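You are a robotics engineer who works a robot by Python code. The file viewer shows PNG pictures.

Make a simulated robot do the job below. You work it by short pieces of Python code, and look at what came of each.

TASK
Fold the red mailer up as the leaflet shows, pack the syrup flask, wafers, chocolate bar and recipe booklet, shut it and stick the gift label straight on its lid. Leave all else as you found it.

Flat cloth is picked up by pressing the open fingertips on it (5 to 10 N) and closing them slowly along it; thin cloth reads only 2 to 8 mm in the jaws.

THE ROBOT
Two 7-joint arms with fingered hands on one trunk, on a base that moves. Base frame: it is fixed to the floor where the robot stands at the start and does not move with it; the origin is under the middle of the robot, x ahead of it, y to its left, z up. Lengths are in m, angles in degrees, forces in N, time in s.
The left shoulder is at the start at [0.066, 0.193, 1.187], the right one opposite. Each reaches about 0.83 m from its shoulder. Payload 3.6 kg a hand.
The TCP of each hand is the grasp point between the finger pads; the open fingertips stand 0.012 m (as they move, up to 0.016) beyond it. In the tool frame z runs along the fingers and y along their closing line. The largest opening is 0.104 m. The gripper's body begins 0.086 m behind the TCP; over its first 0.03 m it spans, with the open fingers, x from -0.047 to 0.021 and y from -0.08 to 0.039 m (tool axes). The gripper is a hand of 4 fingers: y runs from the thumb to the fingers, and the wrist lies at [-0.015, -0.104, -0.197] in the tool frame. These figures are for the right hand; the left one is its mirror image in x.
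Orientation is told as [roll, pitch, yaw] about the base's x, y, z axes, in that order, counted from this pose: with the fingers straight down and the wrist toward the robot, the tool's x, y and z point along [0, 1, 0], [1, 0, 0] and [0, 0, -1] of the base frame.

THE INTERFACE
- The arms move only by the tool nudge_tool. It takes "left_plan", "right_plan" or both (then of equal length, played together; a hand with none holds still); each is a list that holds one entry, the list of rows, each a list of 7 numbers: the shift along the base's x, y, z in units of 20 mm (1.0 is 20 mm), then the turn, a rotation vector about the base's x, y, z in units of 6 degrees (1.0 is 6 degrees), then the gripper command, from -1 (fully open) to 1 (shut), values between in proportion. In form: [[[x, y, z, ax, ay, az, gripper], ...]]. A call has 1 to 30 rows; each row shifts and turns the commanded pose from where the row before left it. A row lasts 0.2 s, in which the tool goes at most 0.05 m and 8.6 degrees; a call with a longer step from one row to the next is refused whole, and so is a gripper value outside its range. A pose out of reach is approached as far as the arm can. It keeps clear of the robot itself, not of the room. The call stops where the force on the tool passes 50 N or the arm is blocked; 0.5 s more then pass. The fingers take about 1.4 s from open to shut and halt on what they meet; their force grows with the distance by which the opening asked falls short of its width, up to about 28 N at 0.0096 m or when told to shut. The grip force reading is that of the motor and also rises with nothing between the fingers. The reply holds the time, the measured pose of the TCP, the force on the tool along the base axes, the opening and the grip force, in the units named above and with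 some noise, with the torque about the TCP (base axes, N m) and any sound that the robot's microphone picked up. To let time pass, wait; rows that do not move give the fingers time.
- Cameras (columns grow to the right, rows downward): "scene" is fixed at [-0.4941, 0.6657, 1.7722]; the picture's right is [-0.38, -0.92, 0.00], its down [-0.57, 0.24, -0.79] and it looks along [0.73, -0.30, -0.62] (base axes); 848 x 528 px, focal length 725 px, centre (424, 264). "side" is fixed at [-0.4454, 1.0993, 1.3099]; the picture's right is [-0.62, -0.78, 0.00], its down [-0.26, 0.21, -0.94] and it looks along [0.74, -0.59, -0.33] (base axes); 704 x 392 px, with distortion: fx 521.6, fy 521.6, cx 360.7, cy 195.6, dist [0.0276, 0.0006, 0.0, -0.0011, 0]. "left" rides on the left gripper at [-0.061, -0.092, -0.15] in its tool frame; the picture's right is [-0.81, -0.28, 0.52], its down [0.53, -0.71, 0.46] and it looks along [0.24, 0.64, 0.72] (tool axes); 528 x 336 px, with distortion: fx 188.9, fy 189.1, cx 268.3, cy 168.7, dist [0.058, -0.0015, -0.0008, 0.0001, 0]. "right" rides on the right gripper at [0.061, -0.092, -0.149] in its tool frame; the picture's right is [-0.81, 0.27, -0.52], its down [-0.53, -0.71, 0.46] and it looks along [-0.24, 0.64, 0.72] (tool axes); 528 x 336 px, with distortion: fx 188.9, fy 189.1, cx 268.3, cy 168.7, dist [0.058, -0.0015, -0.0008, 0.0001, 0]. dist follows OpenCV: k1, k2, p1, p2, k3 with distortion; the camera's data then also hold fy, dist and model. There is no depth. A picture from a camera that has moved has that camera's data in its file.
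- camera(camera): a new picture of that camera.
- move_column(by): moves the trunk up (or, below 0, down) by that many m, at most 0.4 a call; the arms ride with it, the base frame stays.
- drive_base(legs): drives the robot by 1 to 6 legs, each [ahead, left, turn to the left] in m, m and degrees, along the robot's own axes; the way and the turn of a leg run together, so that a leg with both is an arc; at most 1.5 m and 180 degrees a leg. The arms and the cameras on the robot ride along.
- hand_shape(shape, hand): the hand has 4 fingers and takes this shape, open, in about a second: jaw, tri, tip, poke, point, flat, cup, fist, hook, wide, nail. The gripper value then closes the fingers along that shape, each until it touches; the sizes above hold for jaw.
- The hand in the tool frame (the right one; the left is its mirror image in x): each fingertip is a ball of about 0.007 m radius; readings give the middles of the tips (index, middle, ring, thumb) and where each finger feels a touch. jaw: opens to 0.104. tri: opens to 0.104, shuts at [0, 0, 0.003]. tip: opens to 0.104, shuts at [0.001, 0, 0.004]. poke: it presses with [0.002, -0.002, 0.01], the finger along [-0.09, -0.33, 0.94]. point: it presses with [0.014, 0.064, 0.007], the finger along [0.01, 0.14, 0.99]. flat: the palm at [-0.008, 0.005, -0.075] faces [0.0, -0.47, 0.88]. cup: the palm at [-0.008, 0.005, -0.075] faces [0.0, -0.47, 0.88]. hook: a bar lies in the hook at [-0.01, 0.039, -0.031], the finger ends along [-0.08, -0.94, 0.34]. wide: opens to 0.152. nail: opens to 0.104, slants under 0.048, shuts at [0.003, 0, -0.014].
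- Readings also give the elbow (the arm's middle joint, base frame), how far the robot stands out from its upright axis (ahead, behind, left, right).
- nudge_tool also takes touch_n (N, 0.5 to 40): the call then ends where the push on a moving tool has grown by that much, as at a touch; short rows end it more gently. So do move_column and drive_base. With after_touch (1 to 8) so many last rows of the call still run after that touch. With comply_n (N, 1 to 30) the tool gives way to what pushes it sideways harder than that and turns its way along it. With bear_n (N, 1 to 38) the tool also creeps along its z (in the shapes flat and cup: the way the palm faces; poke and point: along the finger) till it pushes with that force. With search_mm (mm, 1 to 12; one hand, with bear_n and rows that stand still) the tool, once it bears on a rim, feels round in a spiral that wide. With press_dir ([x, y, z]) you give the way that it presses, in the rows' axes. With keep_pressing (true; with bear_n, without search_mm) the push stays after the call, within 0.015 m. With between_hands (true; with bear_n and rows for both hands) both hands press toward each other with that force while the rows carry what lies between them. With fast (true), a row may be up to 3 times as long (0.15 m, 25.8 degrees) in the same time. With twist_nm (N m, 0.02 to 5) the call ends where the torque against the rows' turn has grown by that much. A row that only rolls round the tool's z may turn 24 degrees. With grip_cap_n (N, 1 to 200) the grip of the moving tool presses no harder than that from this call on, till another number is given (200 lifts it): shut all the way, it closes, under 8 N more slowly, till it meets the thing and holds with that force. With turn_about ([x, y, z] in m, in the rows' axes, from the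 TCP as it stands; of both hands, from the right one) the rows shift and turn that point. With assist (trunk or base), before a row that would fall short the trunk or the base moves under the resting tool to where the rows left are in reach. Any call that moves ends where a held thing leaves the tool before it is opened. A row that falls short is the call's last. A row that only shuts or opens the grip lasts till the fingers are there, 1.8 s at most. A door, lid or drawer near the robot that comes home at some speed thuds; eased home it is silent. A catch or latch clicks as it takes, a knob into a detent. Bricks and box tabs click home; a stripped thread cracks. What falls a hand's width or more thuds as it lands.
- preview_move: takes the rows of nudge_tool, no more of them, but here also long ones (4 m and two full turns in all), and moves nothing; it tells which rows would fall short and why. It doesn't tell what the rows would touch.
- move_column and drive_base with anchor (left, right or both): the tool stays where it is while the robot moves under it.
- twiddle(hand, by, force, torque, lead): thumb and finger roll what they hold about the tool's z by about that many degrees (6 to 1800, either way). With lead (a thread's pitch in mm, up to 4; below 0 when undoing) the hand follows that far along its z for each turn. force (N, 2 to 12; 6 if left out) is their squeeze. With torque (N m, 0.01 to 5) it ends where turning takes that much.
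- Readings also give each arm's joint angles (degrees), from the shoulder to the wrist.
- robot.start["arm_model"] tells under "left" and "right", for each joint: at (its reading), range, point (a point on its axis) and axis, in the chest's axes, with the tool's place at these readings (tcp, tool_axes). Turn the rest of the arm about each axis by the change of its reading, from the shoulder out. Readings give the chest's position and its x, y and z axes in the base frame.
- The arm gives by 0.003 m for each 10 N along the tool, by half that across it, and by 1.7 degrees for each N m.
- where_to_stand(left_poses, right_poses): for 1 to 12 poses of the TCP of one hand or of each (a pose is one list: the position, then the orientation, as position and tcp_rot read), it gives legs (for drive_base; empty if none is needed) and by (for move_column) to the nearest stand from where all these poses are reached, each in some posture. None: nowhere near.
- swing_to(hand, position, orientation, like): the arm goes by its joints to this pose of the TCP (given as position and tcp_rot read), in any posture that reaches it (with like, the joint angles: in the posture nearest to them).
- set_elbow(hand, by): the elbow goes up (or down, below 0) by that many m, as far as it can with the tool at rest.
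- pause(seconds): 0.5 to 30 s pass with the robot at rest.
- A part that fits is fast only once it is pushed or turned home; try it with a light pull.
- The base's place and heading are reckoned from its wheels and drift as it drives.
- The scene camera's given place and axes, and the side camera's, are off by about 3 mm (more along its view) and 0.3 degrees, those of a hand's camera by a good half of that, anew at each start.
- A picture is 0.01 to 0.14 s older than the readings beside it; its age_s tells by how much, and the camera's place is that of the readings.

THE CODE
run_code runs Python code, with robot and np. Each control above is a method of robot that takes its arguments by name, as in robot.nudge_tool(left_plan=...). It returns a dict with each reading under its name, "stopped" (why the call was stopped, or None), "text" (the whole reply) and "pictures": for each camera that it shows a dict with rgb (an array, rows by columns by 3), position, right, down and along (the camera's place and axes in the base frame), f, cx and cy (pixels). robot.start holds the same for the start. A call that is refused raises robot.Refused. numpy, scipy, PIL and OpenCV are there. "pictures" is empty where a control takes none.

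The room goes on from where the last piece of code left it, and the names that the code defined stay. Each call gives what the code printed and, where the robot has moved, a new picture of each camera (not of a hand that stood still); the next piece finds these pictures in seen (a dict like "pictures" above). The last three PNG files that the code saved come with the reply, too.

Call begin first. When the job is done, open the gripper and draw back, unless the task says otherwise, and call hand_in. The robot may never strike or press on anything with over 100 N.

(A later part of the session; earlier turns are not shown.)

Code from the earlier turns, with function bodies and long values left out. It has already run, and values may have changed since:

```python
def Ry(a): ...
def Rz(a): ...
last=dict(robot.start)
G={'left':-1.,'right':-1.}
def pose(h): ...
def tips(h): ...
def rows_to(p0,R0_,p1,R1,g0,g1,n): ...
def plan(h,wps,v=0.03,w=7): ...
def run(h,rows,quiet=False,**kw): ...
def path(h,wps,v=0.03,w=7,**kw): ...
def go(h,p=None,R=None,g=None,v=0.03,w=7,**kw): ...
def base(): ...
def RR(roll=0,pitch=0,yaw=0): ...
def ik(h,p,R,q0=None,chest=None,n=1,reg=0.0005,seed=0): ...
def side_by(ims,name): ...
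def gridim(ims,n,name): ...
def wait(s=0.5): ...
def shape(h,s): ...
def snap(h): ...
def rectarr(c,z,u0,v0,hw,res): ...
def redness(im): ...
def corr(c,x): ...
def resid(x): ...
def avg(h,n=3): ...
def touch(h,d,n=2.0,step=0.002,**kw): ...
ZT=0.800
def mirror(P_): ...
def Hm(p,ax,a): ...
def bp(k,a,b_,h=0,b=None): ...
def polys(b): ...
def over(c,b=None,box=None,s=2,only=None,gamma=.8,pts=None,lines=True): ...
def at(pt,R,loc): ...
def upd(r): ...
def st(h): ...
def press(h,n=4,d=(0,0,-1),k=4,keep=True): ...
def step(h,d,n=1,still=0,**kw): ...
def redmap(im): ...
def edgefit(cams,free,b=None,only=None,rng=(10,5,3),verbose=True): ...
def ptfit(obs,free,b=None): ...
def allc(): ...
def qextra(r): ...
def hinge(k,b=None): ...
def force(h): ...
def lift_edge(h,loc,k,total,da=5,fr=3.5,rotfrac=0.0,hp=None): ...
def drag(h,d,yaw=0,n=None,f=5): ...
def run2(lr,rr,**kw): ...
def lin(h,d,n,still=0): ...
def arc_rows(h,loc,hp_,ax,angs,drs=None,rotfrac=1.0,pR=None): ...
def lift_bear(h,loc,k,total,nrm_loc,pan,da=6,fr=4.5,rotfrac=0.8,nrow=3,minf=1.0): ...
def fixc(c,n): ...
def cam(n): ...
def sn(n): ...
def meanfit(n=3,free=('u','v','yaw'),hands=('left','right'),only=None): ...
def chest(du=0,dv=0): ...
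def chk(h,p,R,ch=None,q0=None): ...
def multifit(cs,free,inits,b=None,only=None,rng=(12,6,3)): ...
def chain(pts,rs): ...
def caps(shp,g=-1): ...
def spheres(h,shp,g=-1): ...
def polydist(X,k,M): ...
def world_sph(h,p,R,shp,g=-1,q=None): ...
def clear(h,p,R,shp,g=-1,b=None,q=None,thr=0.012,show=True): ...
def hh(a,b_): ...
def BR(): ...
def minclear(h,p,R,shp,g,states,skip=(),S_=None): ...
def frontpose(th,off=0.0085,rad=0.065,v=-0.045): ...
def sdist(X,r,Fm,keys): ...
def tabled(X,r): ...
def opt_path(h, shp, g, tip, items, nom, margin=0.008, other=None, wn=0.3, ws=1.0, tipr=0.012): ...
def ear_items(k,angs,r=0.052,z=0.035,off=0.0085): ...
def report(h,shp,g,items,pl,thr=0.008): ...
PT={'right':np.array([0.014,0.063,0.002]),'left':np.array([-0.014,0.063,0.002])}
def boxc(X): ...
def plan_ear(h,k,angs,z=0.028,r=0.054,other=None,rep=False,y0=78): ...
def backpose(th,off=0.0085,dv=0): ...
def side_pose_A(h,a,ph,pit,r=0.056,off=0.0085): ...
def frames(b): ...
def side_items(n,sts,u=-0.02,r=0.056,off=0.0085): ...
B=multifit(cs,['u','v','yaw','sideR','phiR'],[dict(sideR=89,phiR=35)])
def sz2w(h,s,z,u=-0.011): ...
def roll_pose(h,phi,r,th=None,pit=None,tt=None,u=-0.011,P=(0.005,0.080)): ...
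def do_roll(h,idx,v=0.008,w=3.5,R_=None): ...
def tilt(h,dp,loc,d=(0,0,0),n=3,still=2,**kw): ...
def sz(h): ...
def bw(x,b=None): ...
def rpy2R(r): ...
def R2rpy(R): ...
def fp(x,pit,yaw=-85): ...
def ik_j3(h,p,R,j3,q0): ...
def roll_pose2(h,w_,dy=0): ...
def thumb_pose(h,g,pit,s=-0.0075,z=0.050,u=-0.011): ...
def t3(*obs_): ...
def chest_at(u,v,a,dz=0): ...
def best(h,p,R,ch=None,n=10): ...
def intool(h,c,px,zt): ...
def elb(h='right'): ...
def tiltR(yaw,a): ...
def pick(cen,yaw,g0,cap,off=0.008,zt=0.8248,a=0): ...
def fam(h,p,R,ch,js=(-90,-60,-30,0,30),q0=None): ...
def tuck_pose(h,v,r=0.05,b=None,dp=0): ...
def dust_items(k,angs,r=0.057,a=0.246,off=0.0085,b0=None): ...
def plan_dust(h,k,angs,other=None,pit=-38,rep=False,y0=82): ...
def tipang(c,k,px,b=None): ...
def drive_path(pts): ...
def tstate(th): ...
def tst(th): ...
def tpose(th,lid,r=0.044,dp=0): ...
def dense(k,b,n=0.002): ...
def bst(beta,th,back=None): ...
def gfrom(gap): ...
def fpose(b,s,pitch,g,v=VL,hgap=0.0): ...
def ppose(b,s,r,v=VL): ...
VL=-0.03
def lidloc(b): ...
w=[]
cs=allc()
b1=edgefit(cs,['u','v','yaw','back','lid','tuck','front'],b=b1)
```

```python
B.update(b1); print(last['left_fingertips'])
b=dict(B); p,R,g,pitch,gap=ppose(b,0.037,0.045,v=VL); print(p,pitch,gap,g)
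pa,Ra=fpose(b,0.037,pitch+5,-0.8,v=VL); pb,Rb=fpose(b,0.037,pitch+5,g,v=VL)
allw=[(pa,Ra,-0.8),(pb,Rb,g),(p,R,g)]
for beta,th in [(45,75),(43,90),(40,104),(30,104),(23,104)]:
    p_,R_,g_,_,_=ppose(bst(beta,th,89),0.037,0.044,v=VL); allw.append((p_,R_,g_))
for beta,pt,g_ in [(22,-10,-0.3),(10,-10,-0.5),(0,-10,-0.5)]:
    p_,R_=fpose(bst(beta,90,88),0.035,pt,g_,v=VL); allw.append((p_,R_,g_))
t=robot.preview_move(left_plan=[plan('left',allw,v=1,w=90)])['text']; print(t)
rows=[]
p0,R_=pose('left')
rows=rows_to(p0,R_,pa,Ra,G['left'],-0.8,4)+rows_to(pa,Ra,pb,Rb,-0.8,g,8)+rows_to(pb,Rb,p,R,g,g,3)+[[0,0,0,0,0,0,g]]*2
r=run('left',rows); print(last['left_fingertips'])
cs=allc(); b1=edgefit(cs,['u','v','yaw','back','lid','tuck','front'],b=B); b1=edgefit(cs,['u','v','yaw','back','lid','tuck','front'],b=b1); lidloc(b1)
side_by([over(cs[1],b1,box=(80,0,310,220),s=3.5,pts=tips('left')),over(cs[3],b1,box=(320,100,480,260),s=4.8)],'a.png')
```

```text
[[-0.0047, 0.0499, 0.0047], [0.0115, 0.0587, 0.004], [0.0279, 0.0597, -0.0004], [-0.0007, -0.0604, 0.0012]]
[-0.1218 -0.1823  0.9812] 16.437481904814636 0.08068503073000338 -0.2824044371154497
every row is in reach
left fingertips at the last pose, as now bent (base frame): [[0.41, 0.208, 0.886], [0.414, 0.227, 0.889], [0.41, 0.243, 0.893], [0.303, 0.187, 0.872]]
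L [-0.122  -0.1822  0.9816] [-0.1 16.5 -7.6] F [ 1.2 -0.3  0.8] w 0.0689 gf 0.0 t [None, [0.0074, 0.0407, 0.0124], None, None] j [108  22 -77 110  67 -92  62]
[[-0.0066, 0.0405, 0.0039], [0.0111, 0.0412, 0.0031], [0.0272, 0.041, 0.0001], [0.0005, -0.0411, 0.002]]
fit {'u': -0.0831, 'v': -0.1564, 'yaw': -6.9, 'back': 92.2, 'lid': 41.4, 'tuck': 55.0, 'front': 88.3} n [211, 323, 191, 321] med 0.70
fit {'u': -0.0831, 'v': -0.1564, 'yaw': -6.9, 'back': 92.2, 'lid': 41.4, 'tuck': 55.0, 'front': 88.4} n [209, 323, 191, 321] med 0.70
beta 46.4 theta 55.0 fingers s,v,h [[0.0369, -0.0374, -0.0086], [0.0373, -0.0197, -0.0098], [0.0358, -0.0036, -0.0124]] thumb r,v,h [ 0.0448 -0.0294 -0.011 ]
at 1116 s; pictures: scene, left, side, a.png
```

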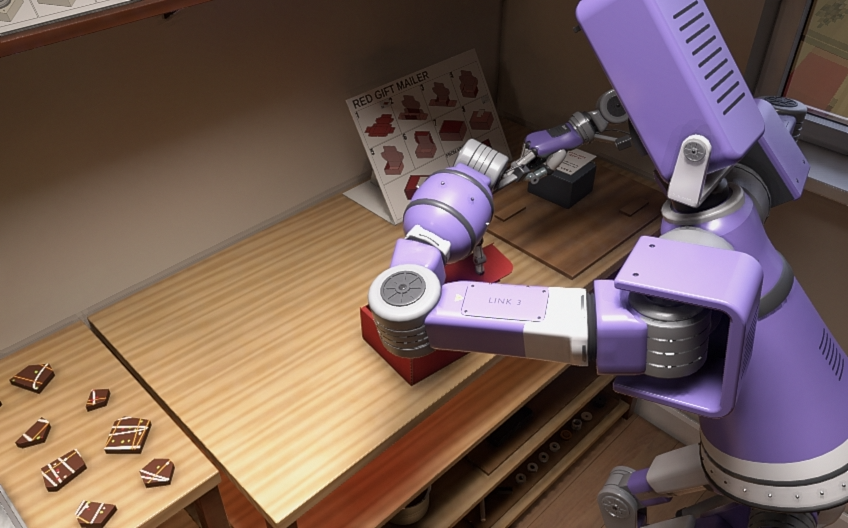

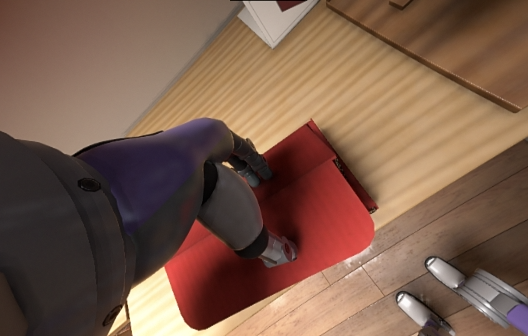

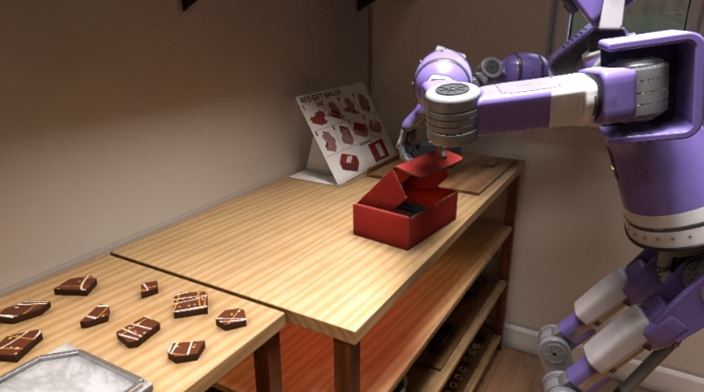

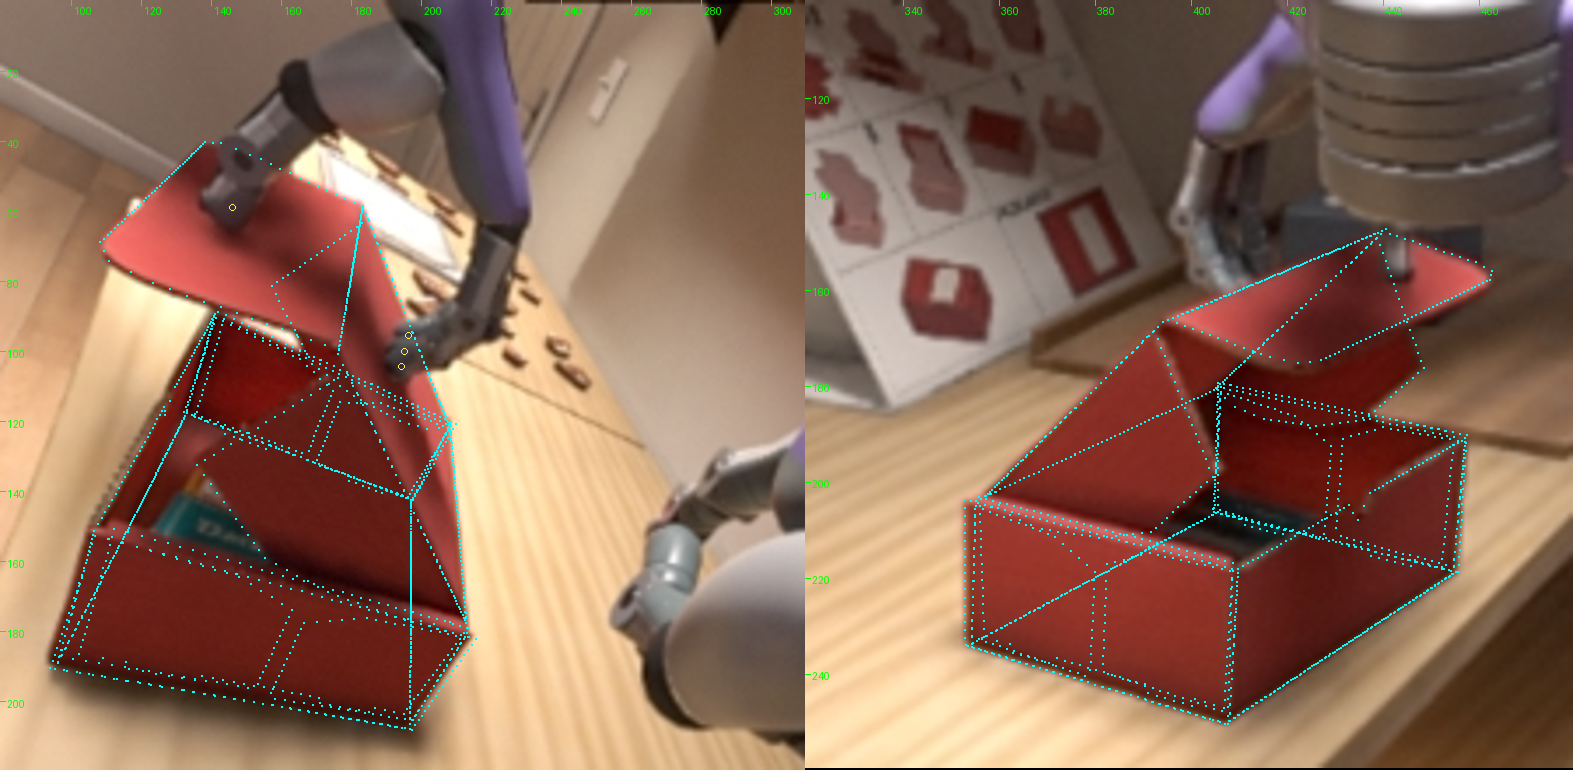

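```python
B.update(b1)
def pinch_rows(states,s=0.037,r=0.045,n=3,dg=0.0):
    p,R=pose('left'); g=G['left']; rows=[]
    for beta,th,back in states:
        p1,R1,g1,pt,gap=ppose(bst(beta,th,back),s,r,v=VL); g1+=dg
        if abs(g1-g)<0.065: g1=g
        rr=rows_to(p,R,p1,R1,g,g,n)
        for k in range(n//2,n): rr[k][6]=float(g1)
        rows+=rr; p,R,g=p1,R1,g1; print(beta,th,p1.round(4),round(pt,1),round(g1,2))
    return rows+[[0,0,0,0,0,0,float(g)]]*3
def look(b,free=['u','v','yaw','back','lid','tuck','front']):
    global cs,b1
    cs=allc(); b1=edgefit(cs,free,b=b); b1=edgefit(cs,free,b=b1); lidloc(b1)
    side_by([over(cs[1],b1,box=(60,20,260,220),s=4,pts=tips('left')),over(cs[3],b1,box=(330,120,480,260),s=5.5)],'a.png')
r=run('left',pinch_rows([(46,69,91),(46,82,90)],n=4,dg=0.02))
look(bst(46,78,90))
```

```text
46 69 [-0.1211 -0.182   0.9747] 8.1 -0.2
46 82 [-0.1185 -0.1823  0.9698] 0.9 -0.12
L [-0.1196 -0.1822  0.9704] [-0.1  1.4 -6.6] F [-1.4 -0.2  1.9] w 0.0615 gf 0.0 t [None, None, None, [0.0004, -0.0331, 0.009]] j [104  27 -80 123  49 -88  70]
fit {'u': -0.0851, 'v': -0.1555, 'yaw': -6.6, 'back': 90.4, 'lid': 45.5, 'tuck': 76.3, 'front': 88.1} n [298, 281, 36, 315] med 0.69
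fit {'u': -0.0852, 'v': -0.1555, 'yaw': -6.6, 'back': 90.4, 'lid': 45.6, 'tuck': 76.3, 'front': 88.2} n [299, 281, 36, 315] med 0.72
beta 44.0 theta 76.3 fingers s,v,h [[0.0383, -0.0366, -0.0123], [0.0368, -0.0194, -0.0134], [0.0332, -0.0033, -0.0133]] thumb r,v,h [ 0.0393 -0.0303 -0.0061]
at 1118 s; pictures: scene, left, side, a.png
```

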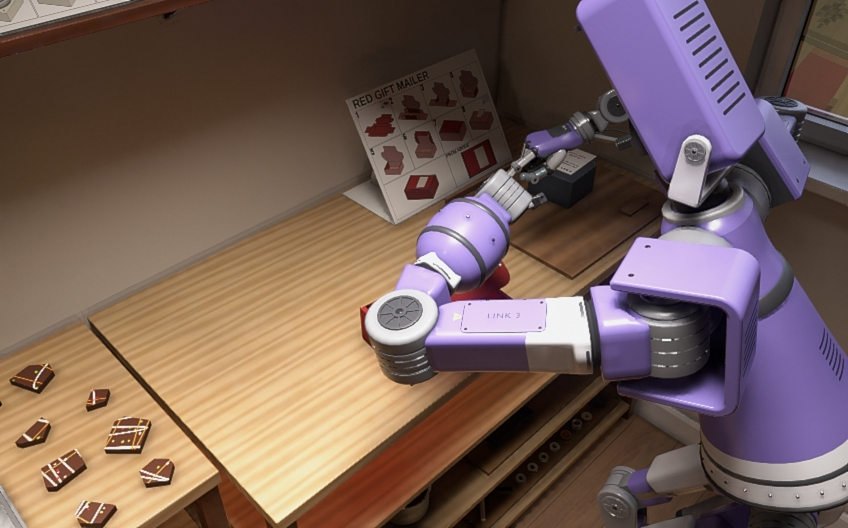

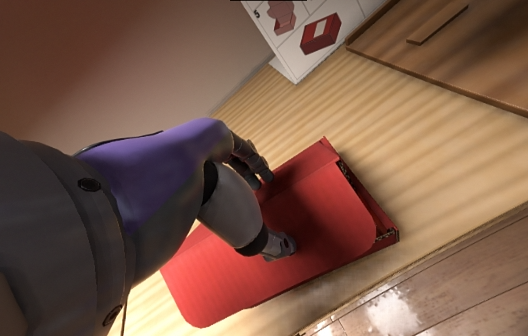

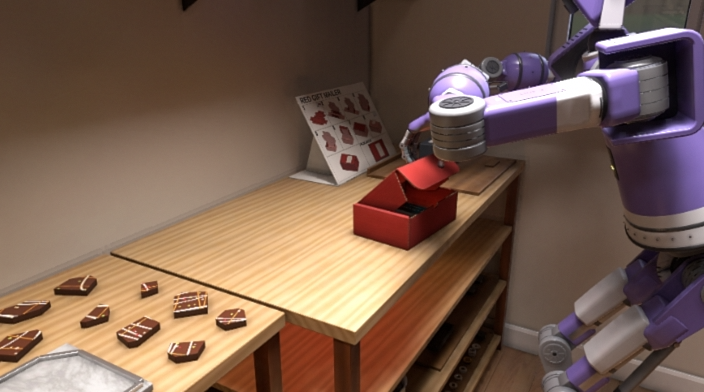

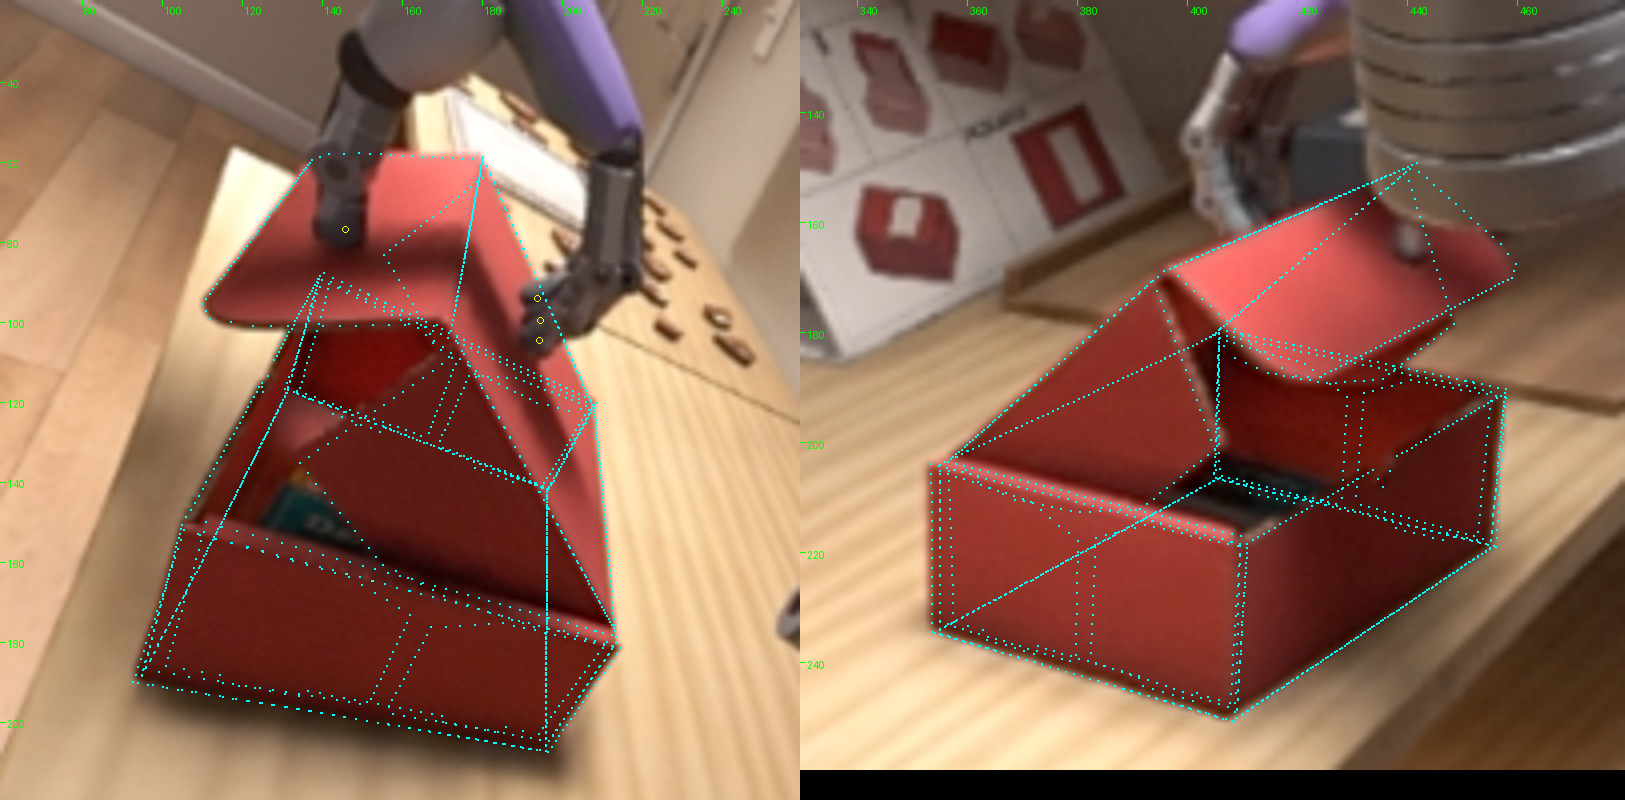

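```python
B.update(b1)
r=run('left',pinch_rows([(43,91,89.5),(42,105,89)],s=0.037,r=0.041,n=4,dg=0.02))
look(bst(42,98,89))
```

```text
43 91 [-0.1212 -0.1815  0.9625] -4.9 0.0
42 105 [-0.1189 -0.1818  0.9568] -13.5 0.12
L [-0.1191 -0.1819  0.9572] [ -0.2 -13.7  -6.7] F [-1.9 -0.   2.4] w 0.0459 gf 0.7 t [None, None, None, [0.0, -0.0271, 0.0082]] j [100  31 -86 132  26 -85  78]
fit {'u': -0.076, 'v': -0.1574, 'yaw': -6.6, 'back': 89.6, 'lid': 50.6, 'tuck': 89.9, 'front': 88.1} n [301, 291, 80, 317] med 0.76
fit {'u': -0.076, 'v': -0.1574, 'yaw': -6.6, 'back': 89.6, 'lid': 50.6, 'tuck': 89.9, 'front': 88.2} n [301, 292, 80, 317] med 0.75
beta 39.7 theta 89.9 fingers s,v,h [[0.03, -0.0352, -0.006], [0.0302, -0.0189, -0.0065], [0.0257, -0.0026, -0.0058]] thumb r,v,h [ 0.0417 -0.0294 -0.0072]
at 1121 s; pictures: scene, left, side, a.png
```

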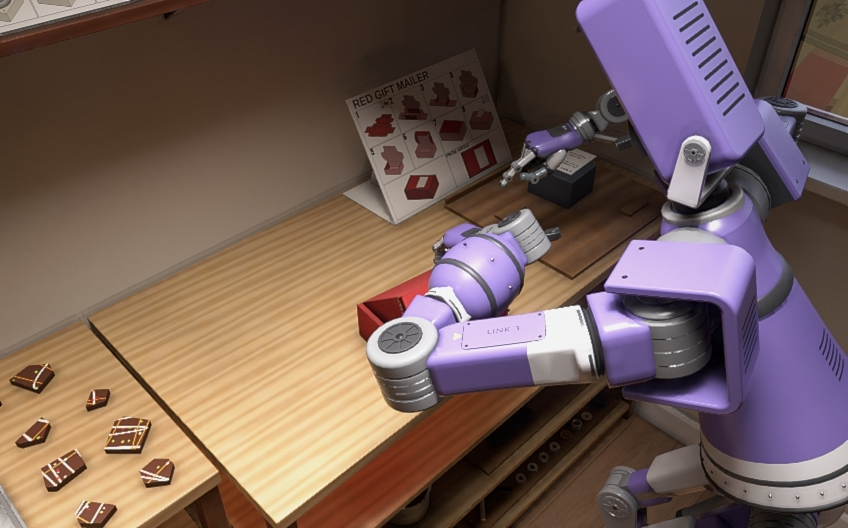

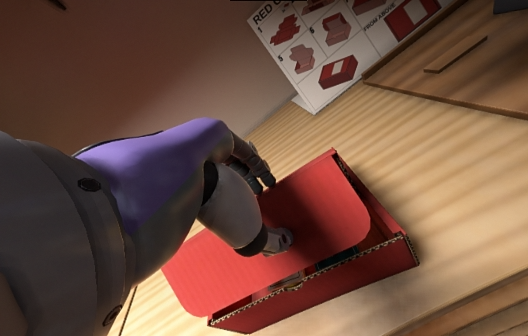

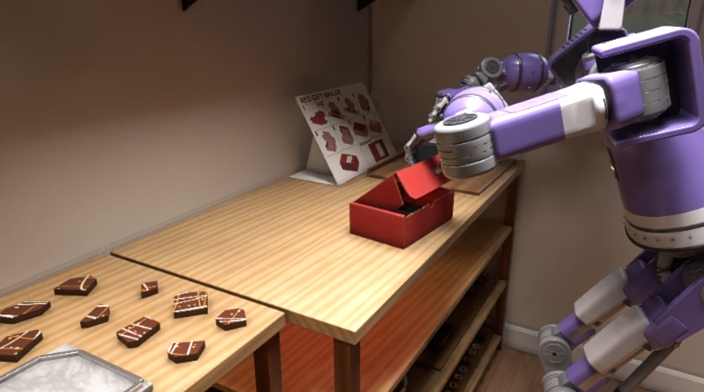

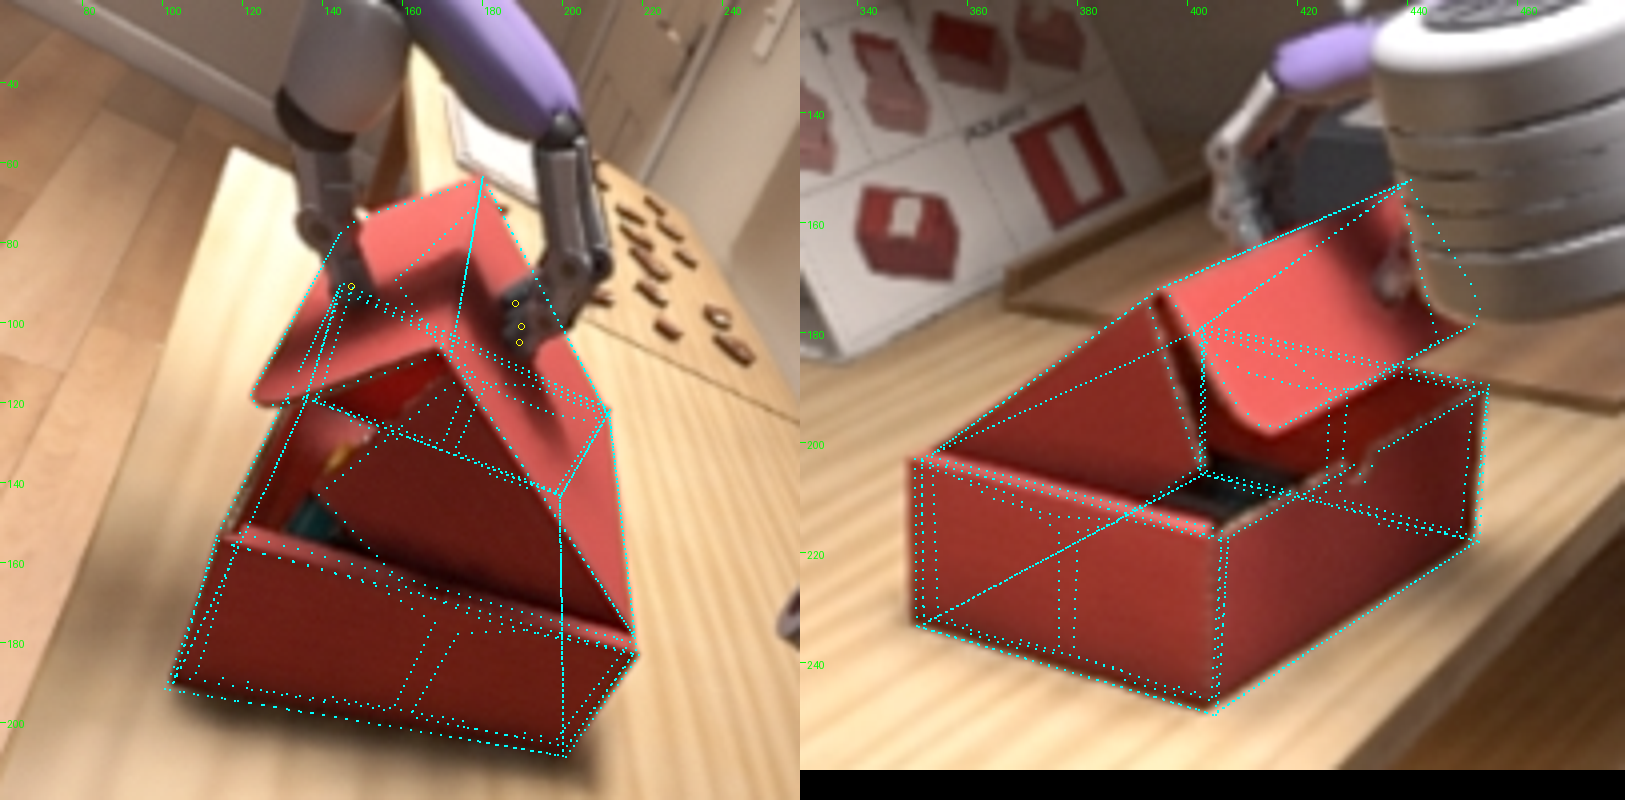

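```python
B.update(b1); print(last['left_fingertips'],G['left'])
def ppose(b,s,r,v=None,hf=0.005,ht=0.006):
    v=VL if v is None else v
    c=bp('lid',0.303-s,v,-hf,b); t=bp('tuck',0.303+r,v,-ht,b); d=Rz(-b['yaw'])@(c-t); gap=np.linalg.norm(d); pitch=-np.degrees(np.arctan2(d[2],d[0]))
    g=gfrom(gap); p,R=fpose(b,s,pitch,g,v,hgap=hf-0.0085); return p,R,g,pitch,gap
print(ppose(B,0.030,0.042,hf=0.006,ht=0.007)[::2],ppose(B,0.030,0.042,hf=0.006,ht=0.007)[3],pose('left')[0])
r=run('left',pinch_rows([(39,97,89.5),(38,104,89.5)],s=0.030,r=0.042,n=4,dg=0.0))
look(bst(38,101,89.5))
```

```text
[[-0.0059, 0.0289, 0.0042], [0.0104, 0.0294, 0.004], [0.0267, 0.0262, 0.0007], [-0.0001, -0.0316, 0.0026]] 0.11513600039965564
(array([-0.1205, -0.1824,  0.9568]), 0.10282719089191605, np.float64(0.06065298607362036)) -12.551304602265569 [-0.1191 -0.1819  0.9572]
39 97 [-0.1196 -0.1825  0.9527] -18.0 0.18
38 104 [-0.119  -0.1826  0.949 ] -23.5 0.18
  >> stopped in row 3 (left hand): the held thing left the tool; the commanded pose is now the measured one
L [-0.1196 -0.183   0.9555] [ -0.  -15.3  -6.9] F [-0.7 -0.2  2.9] w 0.042 gf 4.8 t [[-0.006, 0.0228, 0.0075], None, [0.0275, 0.0192, 0.0036], [0.0002, -0.0237, 0.0081]] j [ 99  32 -87 133  23 -85  78]
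fit {'u': -0.0692, 'v': -0.1585, 'yaw': -6.2, 'back': 89.5, 'lid': 52.8, 'tuck': 83.0, 'front': 88.4} n [291, 293, 91, 312] med 0.77
fit {'u': -0.0692, 'v': -0.1585, 'yaw': -6.2, 'back': 89.5, 'lid': 52.8, 'tuck': 82.9, 'front': 88.4} n [290, 292, 90, 310] med 0.76
beta 37.7 theta 82.9 fingers s,v,h [[0.0234, -0.0367, -0.0037], [0.0243, -0.0193, -0.0044], [0.0186, -0.0031, -0.0034]] thumb r,v,h [ 0.0388 -0.0294 -0.0053]
at 1122 s; pictures: scene, left, side, a.png
```

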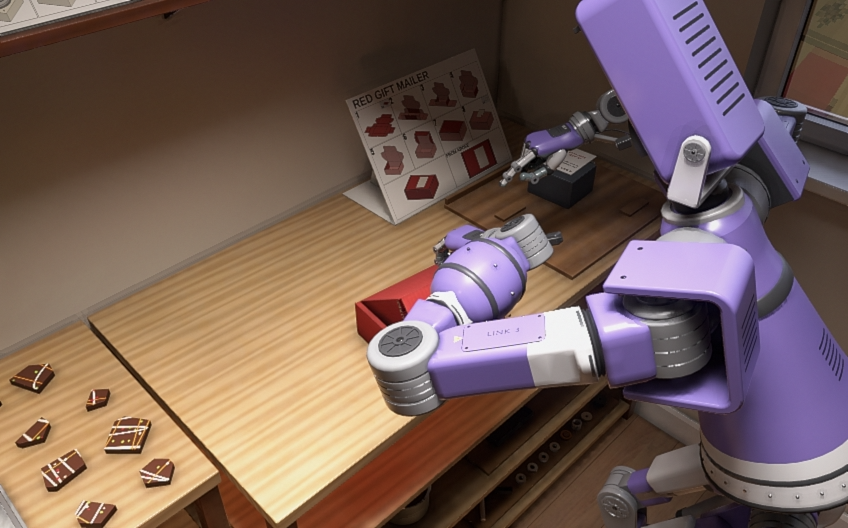

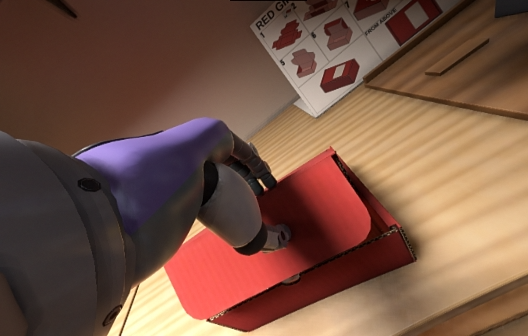

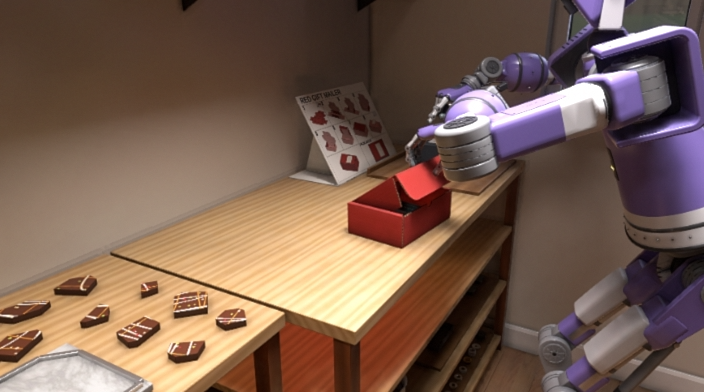

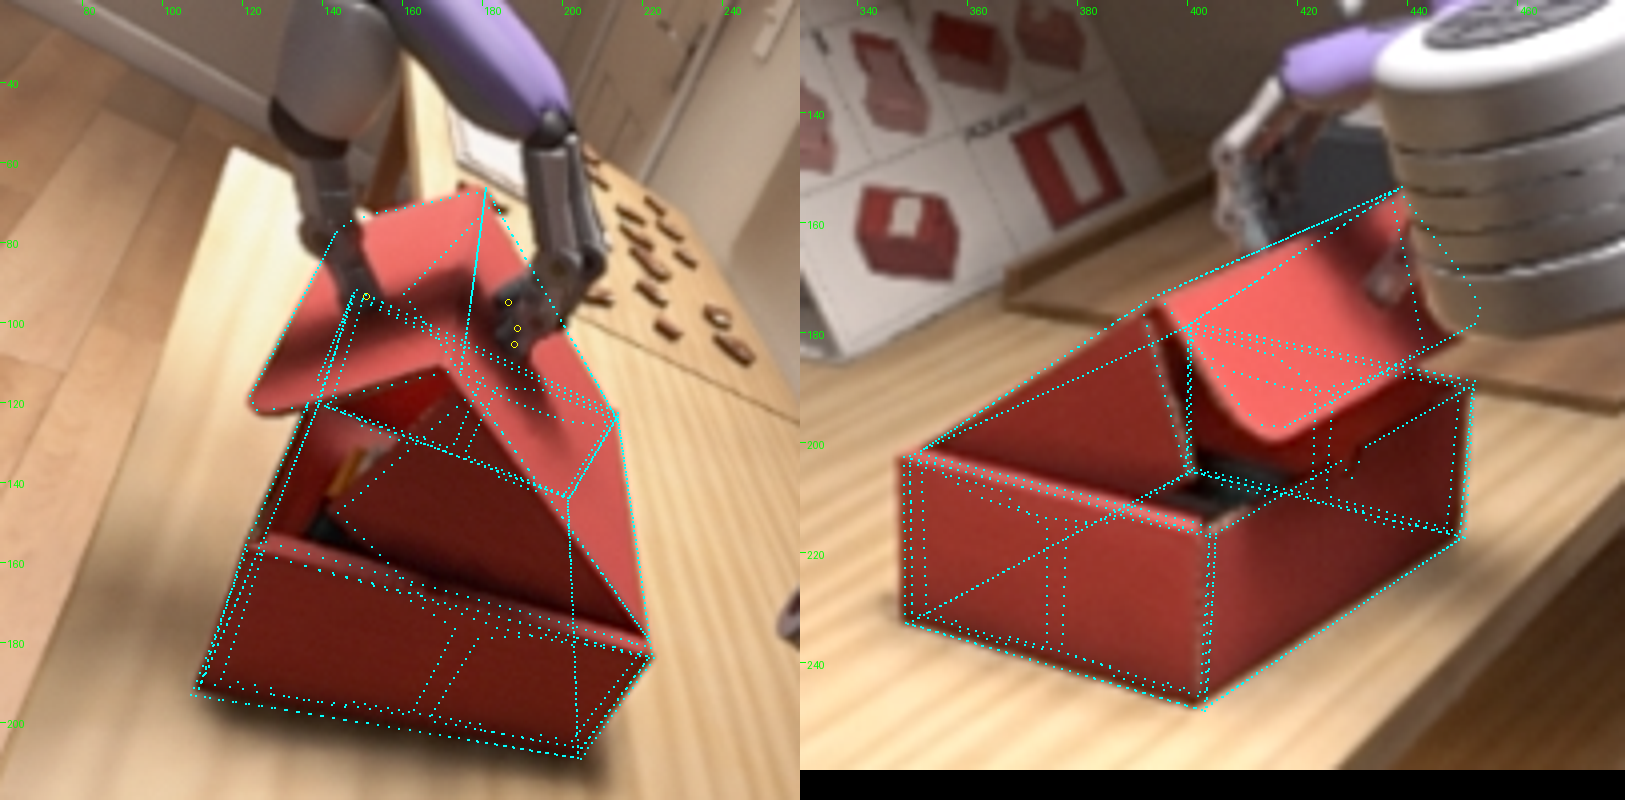

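```python
b1=edgefit(cs[:2],['u','v','yaw','back','lid','tuck','front'],b=b1); lidloc(b1); B.update(b1)
qL=np.array(last['left_joint angles']); LW=[(dict(B),world_sph('left',*pose('left'),'jaw',G['left'],qL))]
b=bst(23,104,89); p,R,g,_,_=ppose(b,0.03,0.042); LW.append((b,world_sph('left',p,R,'jaw',g,ik('left',p,R)[0][1])))
out=[]
for vb,zb in [(-0.05,0.062)]:
  cb=bp('back',0.0762+zb,vb,-0.0085,B)
  for yaw in [30,45,60,75]:
    for pitch in [-20,-10,0,10]:
      for roll in [-30,-20,-10,0]:
        R=Rz(B['yaw'])@Ry(-roll)@RR(0,pitch,yaw); p=cb-R@PT['right']
        X,rr,loc=world_sph('right',p,R,'point',-1); far=np.linalg.norm(loc-PT['right'],axis=1)>0.015
        dmin=9
        for k,M in frames(B).items(): dmin=min(dmin,(polydist(X[far],k,M)-rr[far]-0.0015).min())
        if dmin<-0.001: continue
        e,q,m,el=ik('right',p,R)[0]
        X,rr,loc=world_sph('right',p,R,'point',-1,q)
        dt=(X[:,2]-rr-ZT).min(); dh=min(hh((X,rr,loc),l)[0] for _,l in LW)
        print(vb,zb,'y',yaw,'p',pitch,'r',roll,'d %.4f tab %.3f hh %.3f err %.3f m %d'%(dmin,dt,dh,e,m),el.round(2),q.round(0),'umax %.3f'%(X[:,0]+rr).max())
```

```text
fit {'u': -0.0695, 'v': -0.1586, 'yaw': -6.1, 'back': 89.9, 'lid': 52.1, 'tuck': 83.7, 'front': 88.4} n [286, 297] med 0.57
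beta 38.0 theta 83.7 fingers s,v,h [[0.024, -0.0365, -0.0036], [0.0249, -0.0191, -0.0043], [0.0192, -0.003, -0.0033]] thumb r,v,h [ 0.0389 -0.0292 -0.0049]
-0.05 0.062 y 30 p 0 r -30 d 0.0026 tab 0.058 hh 0.059 err 0.000 m 7 [-0.15 -0.55  1.22] [-51. 140.  57.  95. 101. -47.  45.] umax 0.051
-0.05 0.062 y 30 p 10 r -30 d 0.0051 tab 0.058 hh 0.078 err 0.000 m 3 [-0.14 -0.53  1.2 ] [-57. 144.  66.  82. 111. -62.  33.] umax 0.077
-0.05 0.062 y 30 p 10 r -20 d 0.0024 tab 0.058 hh 0.049 err 0.000 m 4 [-0.15 -0.54  1.22] [-52. 142.  60.  94.  98. -53.  45.] umax 0.052
-0.05 0.062 y 45 p 0 r -30 d 0.0038 tab 0.058 hh 0.090 err 0.000 m 9 [-0.15 -0.56  1.21] [-53. 138.  57.  89. 117. -43.  15.] umax 0.064
-0.05 0.062 y 45 p 0 r -20 d 0.0007 tab 0.058 hh 0.074 err 0.000 m 10 [-0.16 -0.57  1.22] [-49. 136.  52.  99.  97. -34.  31.] umax 0.051
-0.05 0.062 y 45 p 10 r -30 d 0.0059 tab 0.058 hh 0.094 err 0.000 m 3 [-0.14 -0.53  1.2 ] [-57. 144.  63.  76. 122. -59.   9.] umax 0.102
-0.05 0.062 y 45 p 10 r -20 d 0.0033 tab 0.058 hh 0.075 err 0.000 m 6 [-0.15 -0.55  1.21] [-53. 141.  59.  89. 109. -49.  20.] umax 0.064
-0.05 0.062 y 45 p 10 r -10 d 0.0006 tab 0.058 hh 0.053 err 0.000 m 8 [-0.15 -0.56  1.22] [-50. 139.  55. 100.  90. -43.  36.] umax 0.050
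-0.05 0.062 y 60 p -10 r -30 d 0.0002 tab 0.058 hh 0.105 err 0.000 m 7 [-0.17 -0.59  1.19] [-58. 132.  56.  88. 135. -32. -19.] umax 0.065
-0.05 0.062 y 60 p 0 r -30 d 0.0052 tab 0.058 hh 0.107 err 0.000 m 7 [-0.15 -0.56  1.19] [-59. 138.  60.  79. 133. -47. -16.] umax 0.098
-0.05 0.062 y 60 p 0 r -20 d 0.0028 tab 0.058 hh 0.101 err 0.000 m 11 [-0.16 -0.57  1.2 ] [-54. 135.  55.  90. 121. -35.  -8.] umax 0.065
-0.05 0.062 y 60 p 10 r -30 d 0.0068 tab 0.058 hh 0.108 err 0.008 m 3 [-0.14 -0.53  1.17] [-63. 144.  68.  68. 128. -63. -14.] umax 0.130
-0.05 0.062 y 60 p 10 r -20 d 0.0043 tab 0.058 hh 0.102 err 0.000 m 6 [-0.15 -0.54  1.2 ] [-56. 141.  60.  81. 121. -50.  -7.] umax 0.093
-0.05 0.062 y 60 p 10 r -10 d 0.0017 tab 0.058 hh 0.087 err 0.000 m 8 [-0.15 -0.56  1.22] [-51. 138.  56.  93. 106. -41.   5.] umax 0.061
-0.05 0.062 y 75 p -10 r -30 d 0.0021 tab 0.057 hh 0.115 err 0.000 m 3 [-0.15 -0.57  1.17] [-63. 137.  56.  72. 160. -45. -53.] umax 0.110
-0.05 0.062 y 75 p 0 r -30 d 0.0067 tab 0.058 hh 0.116 err 0.000 m 3 [-0.14 -0.54  1.17] [-63. 143.  60.  64. 150. -57. -44.] umax 0.136
-0.05 0.062 y 75 p 0 r -20 d 0.0044 tab 0.058 hh 0.111 err 0.000 m 5 [-0.15 -0.56  1.18] [-61. 137.  61.  77. 138. -45. -39.] umax 0.105
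-0.05 0.062 y 75 p 0 r -10 d 0.0020 tab 0.058 hh 0.107 err 0.000 m 10 [-0.16 -0.58  1.2 ] [-56. 134.  56.  88. 127. -33. -32.] umax 0.072
-0.05 0.062 y 75 p 10 r -30 d 0.0077 tab 0.058 hh 0.117 err 0.100 m 3 [-0.14 -0.53  1.17] [-63. 144.  65.  64. 138. -62. -36.] umax 0.161
-0.05 0.062 y 75 p 10 r -20 d 0.0054 tab 0.058 hh 0.111 err 0.000 m 3 [-0.14 -0.53  1.18] [-61. 143.  64.  70. 131. -57. -32.] umax 0.127
-0.05 0.062 y 75 p 10 r -10 d 0.0028 tab 0.058 hh 0.106 err 0.000 m 7 [-0.15 -0.55  1.2 ] [-55. 140.  59.  83. 120. -45. -24.] umax 0.090
-0.05 0.062 y 75 p 10 r 0 d 0.0001 tab 0.058 hh 0.093 err 0.000 m 9 [-0.16 -0.56  1.22] [-51. 138.  54.  94. 103. -36. -10.] umax 0.057
at 1122 s; pictures: none, as the robot has not moved
```

```python
cb=bp('back',0.0762+0.060,-0.045,-0.0085,B)
Rb=Rz(B['yaw'])@Ry(27)@RR(0,0,55); pb=cb-Rb@PT['right']; eu=Rz(B['yaw'])@np.array([1.,0,0])
p0,R_=pose('right')
wR=[(np.array([-0.02,-0.37,1.0]),Rz(B['yaw'])@Ry(12)@RR(0,-10,58)),(pb+eu*0.02+[0,0,0.07],Rb),(pb+eu*0.012,Rb)]
Lw=world_sph('left',*pose('left'),'jaw',G['left'],np.array(last['left_joint angles']))
for w in wR:
    print(w[0].round(3)); clear('right',w[0],w[1],'point',thr=0.03); print(hh(world_sph('right',w[0],w[1],'point'),Lw))
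t=robot.preview_move(right_plan=[plan('right',wR,v=0.03,w=7)])['text']; print(t)
if 'every row' in t:
    r=path('right',wR[:2],v=0.025,w=6); r=go('right',wR[2][0],Rb,v=0.012); wait(0.5); st('right'); st('left')
    cs=allc(); b1=edgefit(cs[:2],['u','v','yaw','back','lid','tuck','front'],b=B); lidloc(b1)
    print((np.linalg.inv(frames(b1)['back'])@np.r_[tips('right')[0],1]).round(4))
    side_by([over(cs[1],b1,s=1.8,pts=tips('right')[:1]),over(cs[3],b1,box=(320,110,480,260),s=4,pts=tips('right')[:1])],'a.png')
```

```text
[-0.02 -0.37  1.  ]
     
(np.float64(0.141), array([0.014, 0.061, 0.001]), array([-0.006 ,  0.0407, -0.033 ]))
[ 0.003 -0.272  0.944]
     
(np.float64(0.103), array([ 0.017,  0.011, -0.03 ]), array([-0.006 ,  0.0355, -0.0192]))
[-0.005 -0.271  0.874]
     back:11@(14,61,1) lid:13@(17,11,-30) dustR:21@(16,6,-33) sideR:21@(-10,0,-34) rimR:23@(-10,0,-34) inR:23@(-10,0,-34) ebR:24@(-10,0,-34)
(np.float64(0.108), array([ 0.012, -0.018, -0.052]), array([-0.006 ,  0.0283,  0.004 ]))
every row is in reach
right fingertips at the last pose, as now bent (base frame): [[0.552, 0.239, 0.863], [0.579, 0.173, 0.923], [0.593, 0.166, 0.923], [0.552, 0.214, 0.897]]
R [ 0.0032 -0.2722  0.9437] [22.5 14.9 51.9] F [ 0.3 -0.2  0.8] w 0.0 gf 0.0 t  j [-46 139  52  83 134 -47  -8]
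R [-0.0058 -0.2697  0.8758] [23.  15.4 51.9] F [0.5 0.4 0.6] w 0.0 gf 0.0 t  j [-54 141  52  81 133 -40 -10]
R [-0.0058 -0.2696  0.8757] [23.  15.4 52. ] F [ 0.2 -0.3 -0.2] w 0.0 gf 0.1 t  j [-54 141  52  81 133 -40 -10]
L [-0.1198 -0.183   0.9556] [  0.  -15.2  -6.8] F [-1.4  0.1  2. ] w 0.0363 gf 0.5 t [None, None, None, [0.0005, -0.024, 0.008]] j [ 98  32 -87 133  23 -84  78]
fit {'u': -0.0693, 'v': -0.1586, 'yaw': -6.3, 'back': 89.0, 'lid': 53.1, 'tuck': 81.7, 'front': 86.8} n [254, 171] med 0.56
beta 37.9 theta 81.7 fingers s,v,h [[0.0221, -0.0353, -0.0011], [0.0219, -0.0193, -0.0021], [0.0179, -0.0031, -0.0026]] thumb r,v,h [ 0.0414 -0.0294 -0.0046]
[ 0.1398 -0.0435 -0.0196  1.    ]
at 1127 s; pictures: scene, right, left, side, a.png
```

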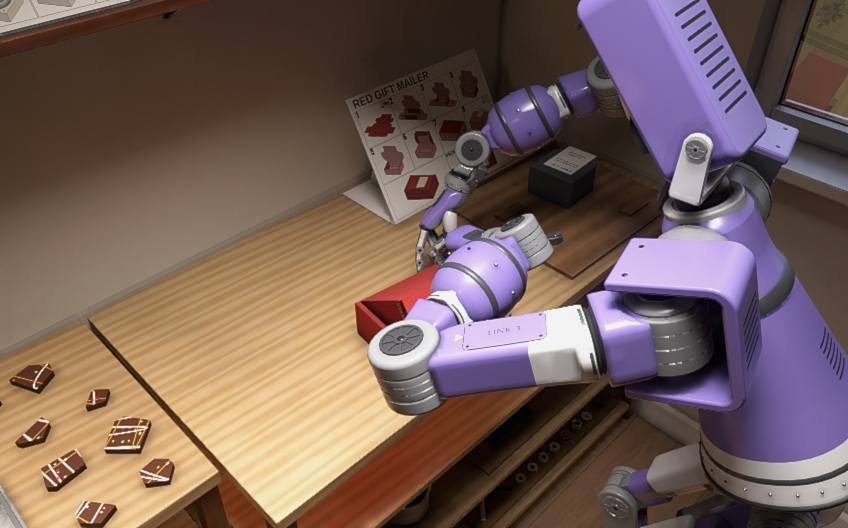

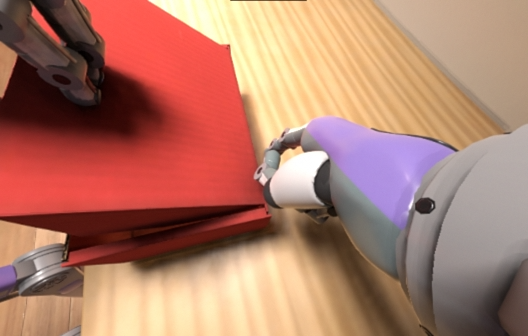

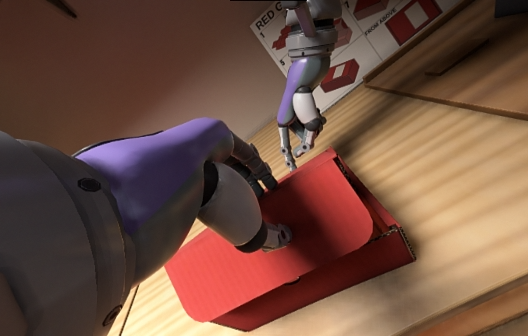

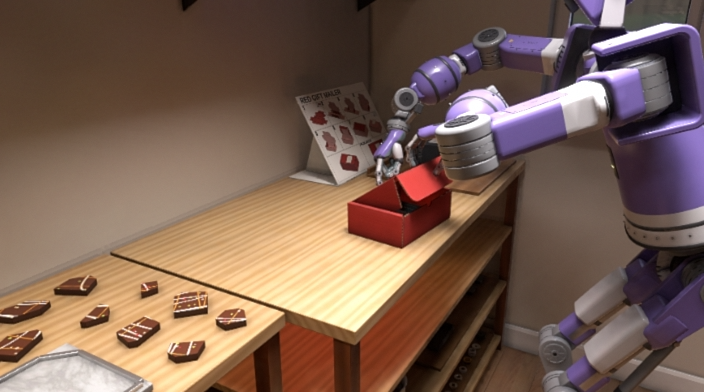

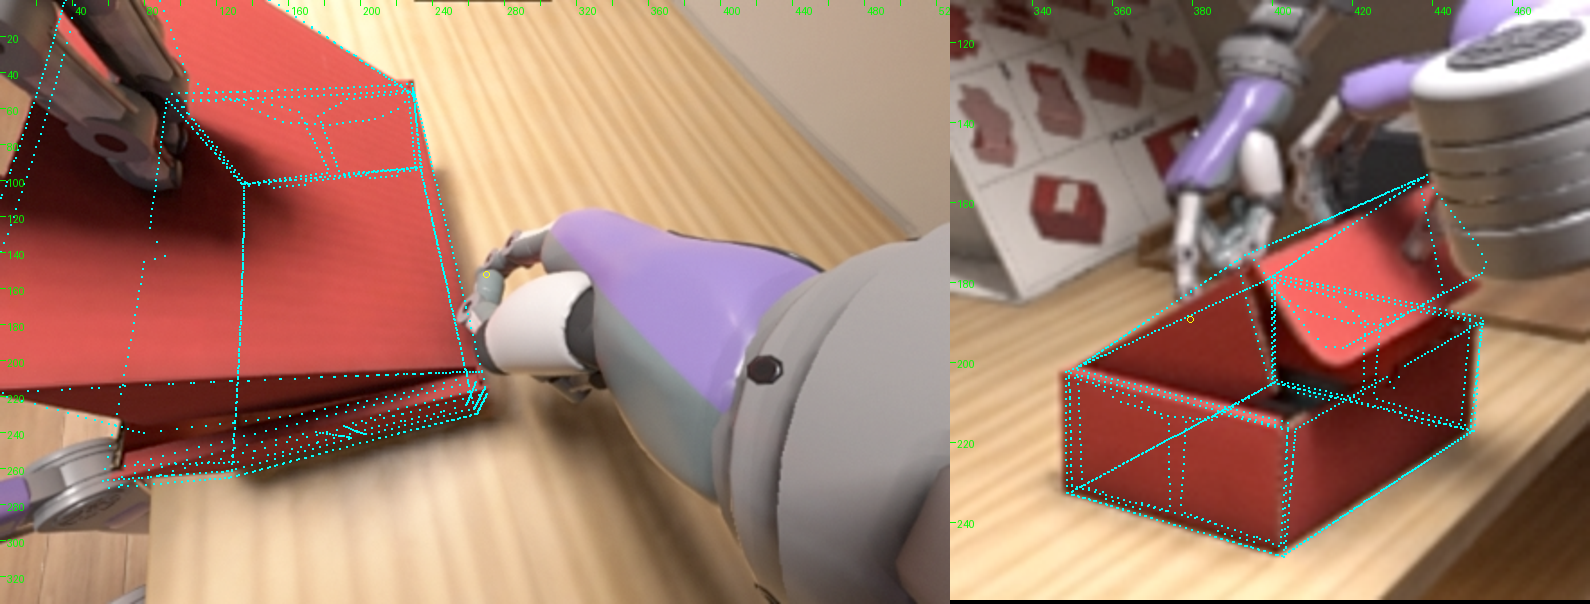

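```python
r=step('right',-eu*0.008+np.array([0,0,-0.003]),n=4,still=2)
for i in range(4):
    if last['right_touch'] and any(x is not None for x in last['right_touch']) if 'right_touch' in last else False: break
    r=step('right',-eu*0.0013,n=1,still=2)
st('left'); print(last['left_fingertips'],G['left'])
cs=allc()
for cams in [cs[:1],cs[1:2],cs[3:],cs]:
    b1=edgefit(cams,['u','v','yaw','back','lid','tuck','front'],b=dict(B,lid=54)); lidloc(b1)
side_by([over(cs[0],b1,box=(140,120,440,336),s=3,pts=tips('left')),over(cs[3],b1,box=(330,130,480,260),s=5,pts=tips('left'))],'a.png')
```

```text
R [-0.0123 -0.2689  0.8729] [23.  15.4 51.9] F [-0.4  0.2  0. ] w 0.0 gf 0.0 t  j [-54 140  51  83 132 -39  -9]
R [-0.0143 -0.2684  0.8725] [23.  15.4 52. ] F [-0.4  0.4 -0.2] w 0.0 gf 0.2 t  j [-54 140  51  83 132 -39  -9]
R [-0.0156 -0.2691  0.8718] [23.  15.4 52. ] F [ 0.2 -0.4  0.2] w 0.0 gf 0.2 t  j [-54 140  51  84 132 -38  -8]
R [-0.017  -0.268   0.8727] [23.  15.4 52. ] F [0.1 0.5 0.2] w 0.0 gf 0.0 t  j [-53 140  51  84 132 -38  -8]
R [-0.0186 -0.2696  0.8728] [23.  15.4 51.9] F [-0.   0.1  0. ] w 0.096 gf 0.0 t [[0.0178, 0.0606, 0.0034], None, None, None] j [-53 140  51  85 132 -38  -8]
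L [-0.1198 -0.183   0.9556] [  0.1 -15.3  -6.8] F [-1.8  0.6  1.7] w 0.0363 gf 0.8 t [None, None, None, [0.0, -0.0238, 0.0084]] j [ 98  32 -87 133  23 -84  78]
[[-0.0053, 0.0253, 0.0043], [0.0107, 0.0259, 0.0035], [0.0269, 0.0238, 0.0], [0.0003, -0.0274, 0.0031]] 0.18147831375102652
fit {'u': -0.0699, 'v': -0.163, 'yaw': -6.3, 'back': 89.0, 'lid': 54.7, 'tuck': 76.2, 'front': 85.3} n [303] med 1.00
beta 36.4 theta 76.2 fingers s,v,h [[0.0221, -0.0309, -0.0045], [0.0219, -0.0149, -0.0055], [0.018, 0.0013, -0.0062]] thumb r,v,h [ 0.0378 -0.0249 -0.0026]
fit {'u': -0.0536, 'v': -0.1629, 'yaw': -6.8, 'back': 101.3, 'lid': 37.0, 'tuck': 92.3, 'front': 78.5} n [186] med 0.81
beta 41.7 theta 92.3 fingers s,v,h [[0.0218, -0.033, 0.0058], [0.0214, -0.017, 0.0048], [0.0173, -0.0008, 0.0046]] thumb r,v,h [ 0.0489 -0.0274 -0.0099]
fit {'u': -0.0652, 'v': -0.16, 'yaw': -6.7, 'back': 91.0, 'lid': 54.6, 'tuck': 101.7, 'front': 88.7} n [295] med 0.51
beta 34.4 theta 101.7 fingers s,v,h [[0.0213, -0.0345, -0.008], [0.0211, -0.0185, -0.009], [0.017, -0.0023, -0.0097]] thumb r,v,h [ 0.0279 -0.0289 -0.0198]
fit {'u': -0.0689, 'v': -0.1583, 'yaw': -6.1, 'back': 89.2, 'lid': 53.9, 'tuck': 79.8, 'front': 87.5} n [279, 160, 88, 295] med 0.93
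beta 36.9 theta 79.8 fingers s,v,h [[0.0219, -0.0356, -0.0031], [0.0217, -0.0196, -0.0042], [0.0178, -0.0034, -0.0048]] thumb r,v,h [ 0.0391 -0.0294 -0.0045]
at 1131 s; pictures: scene, right, side, a.png
```

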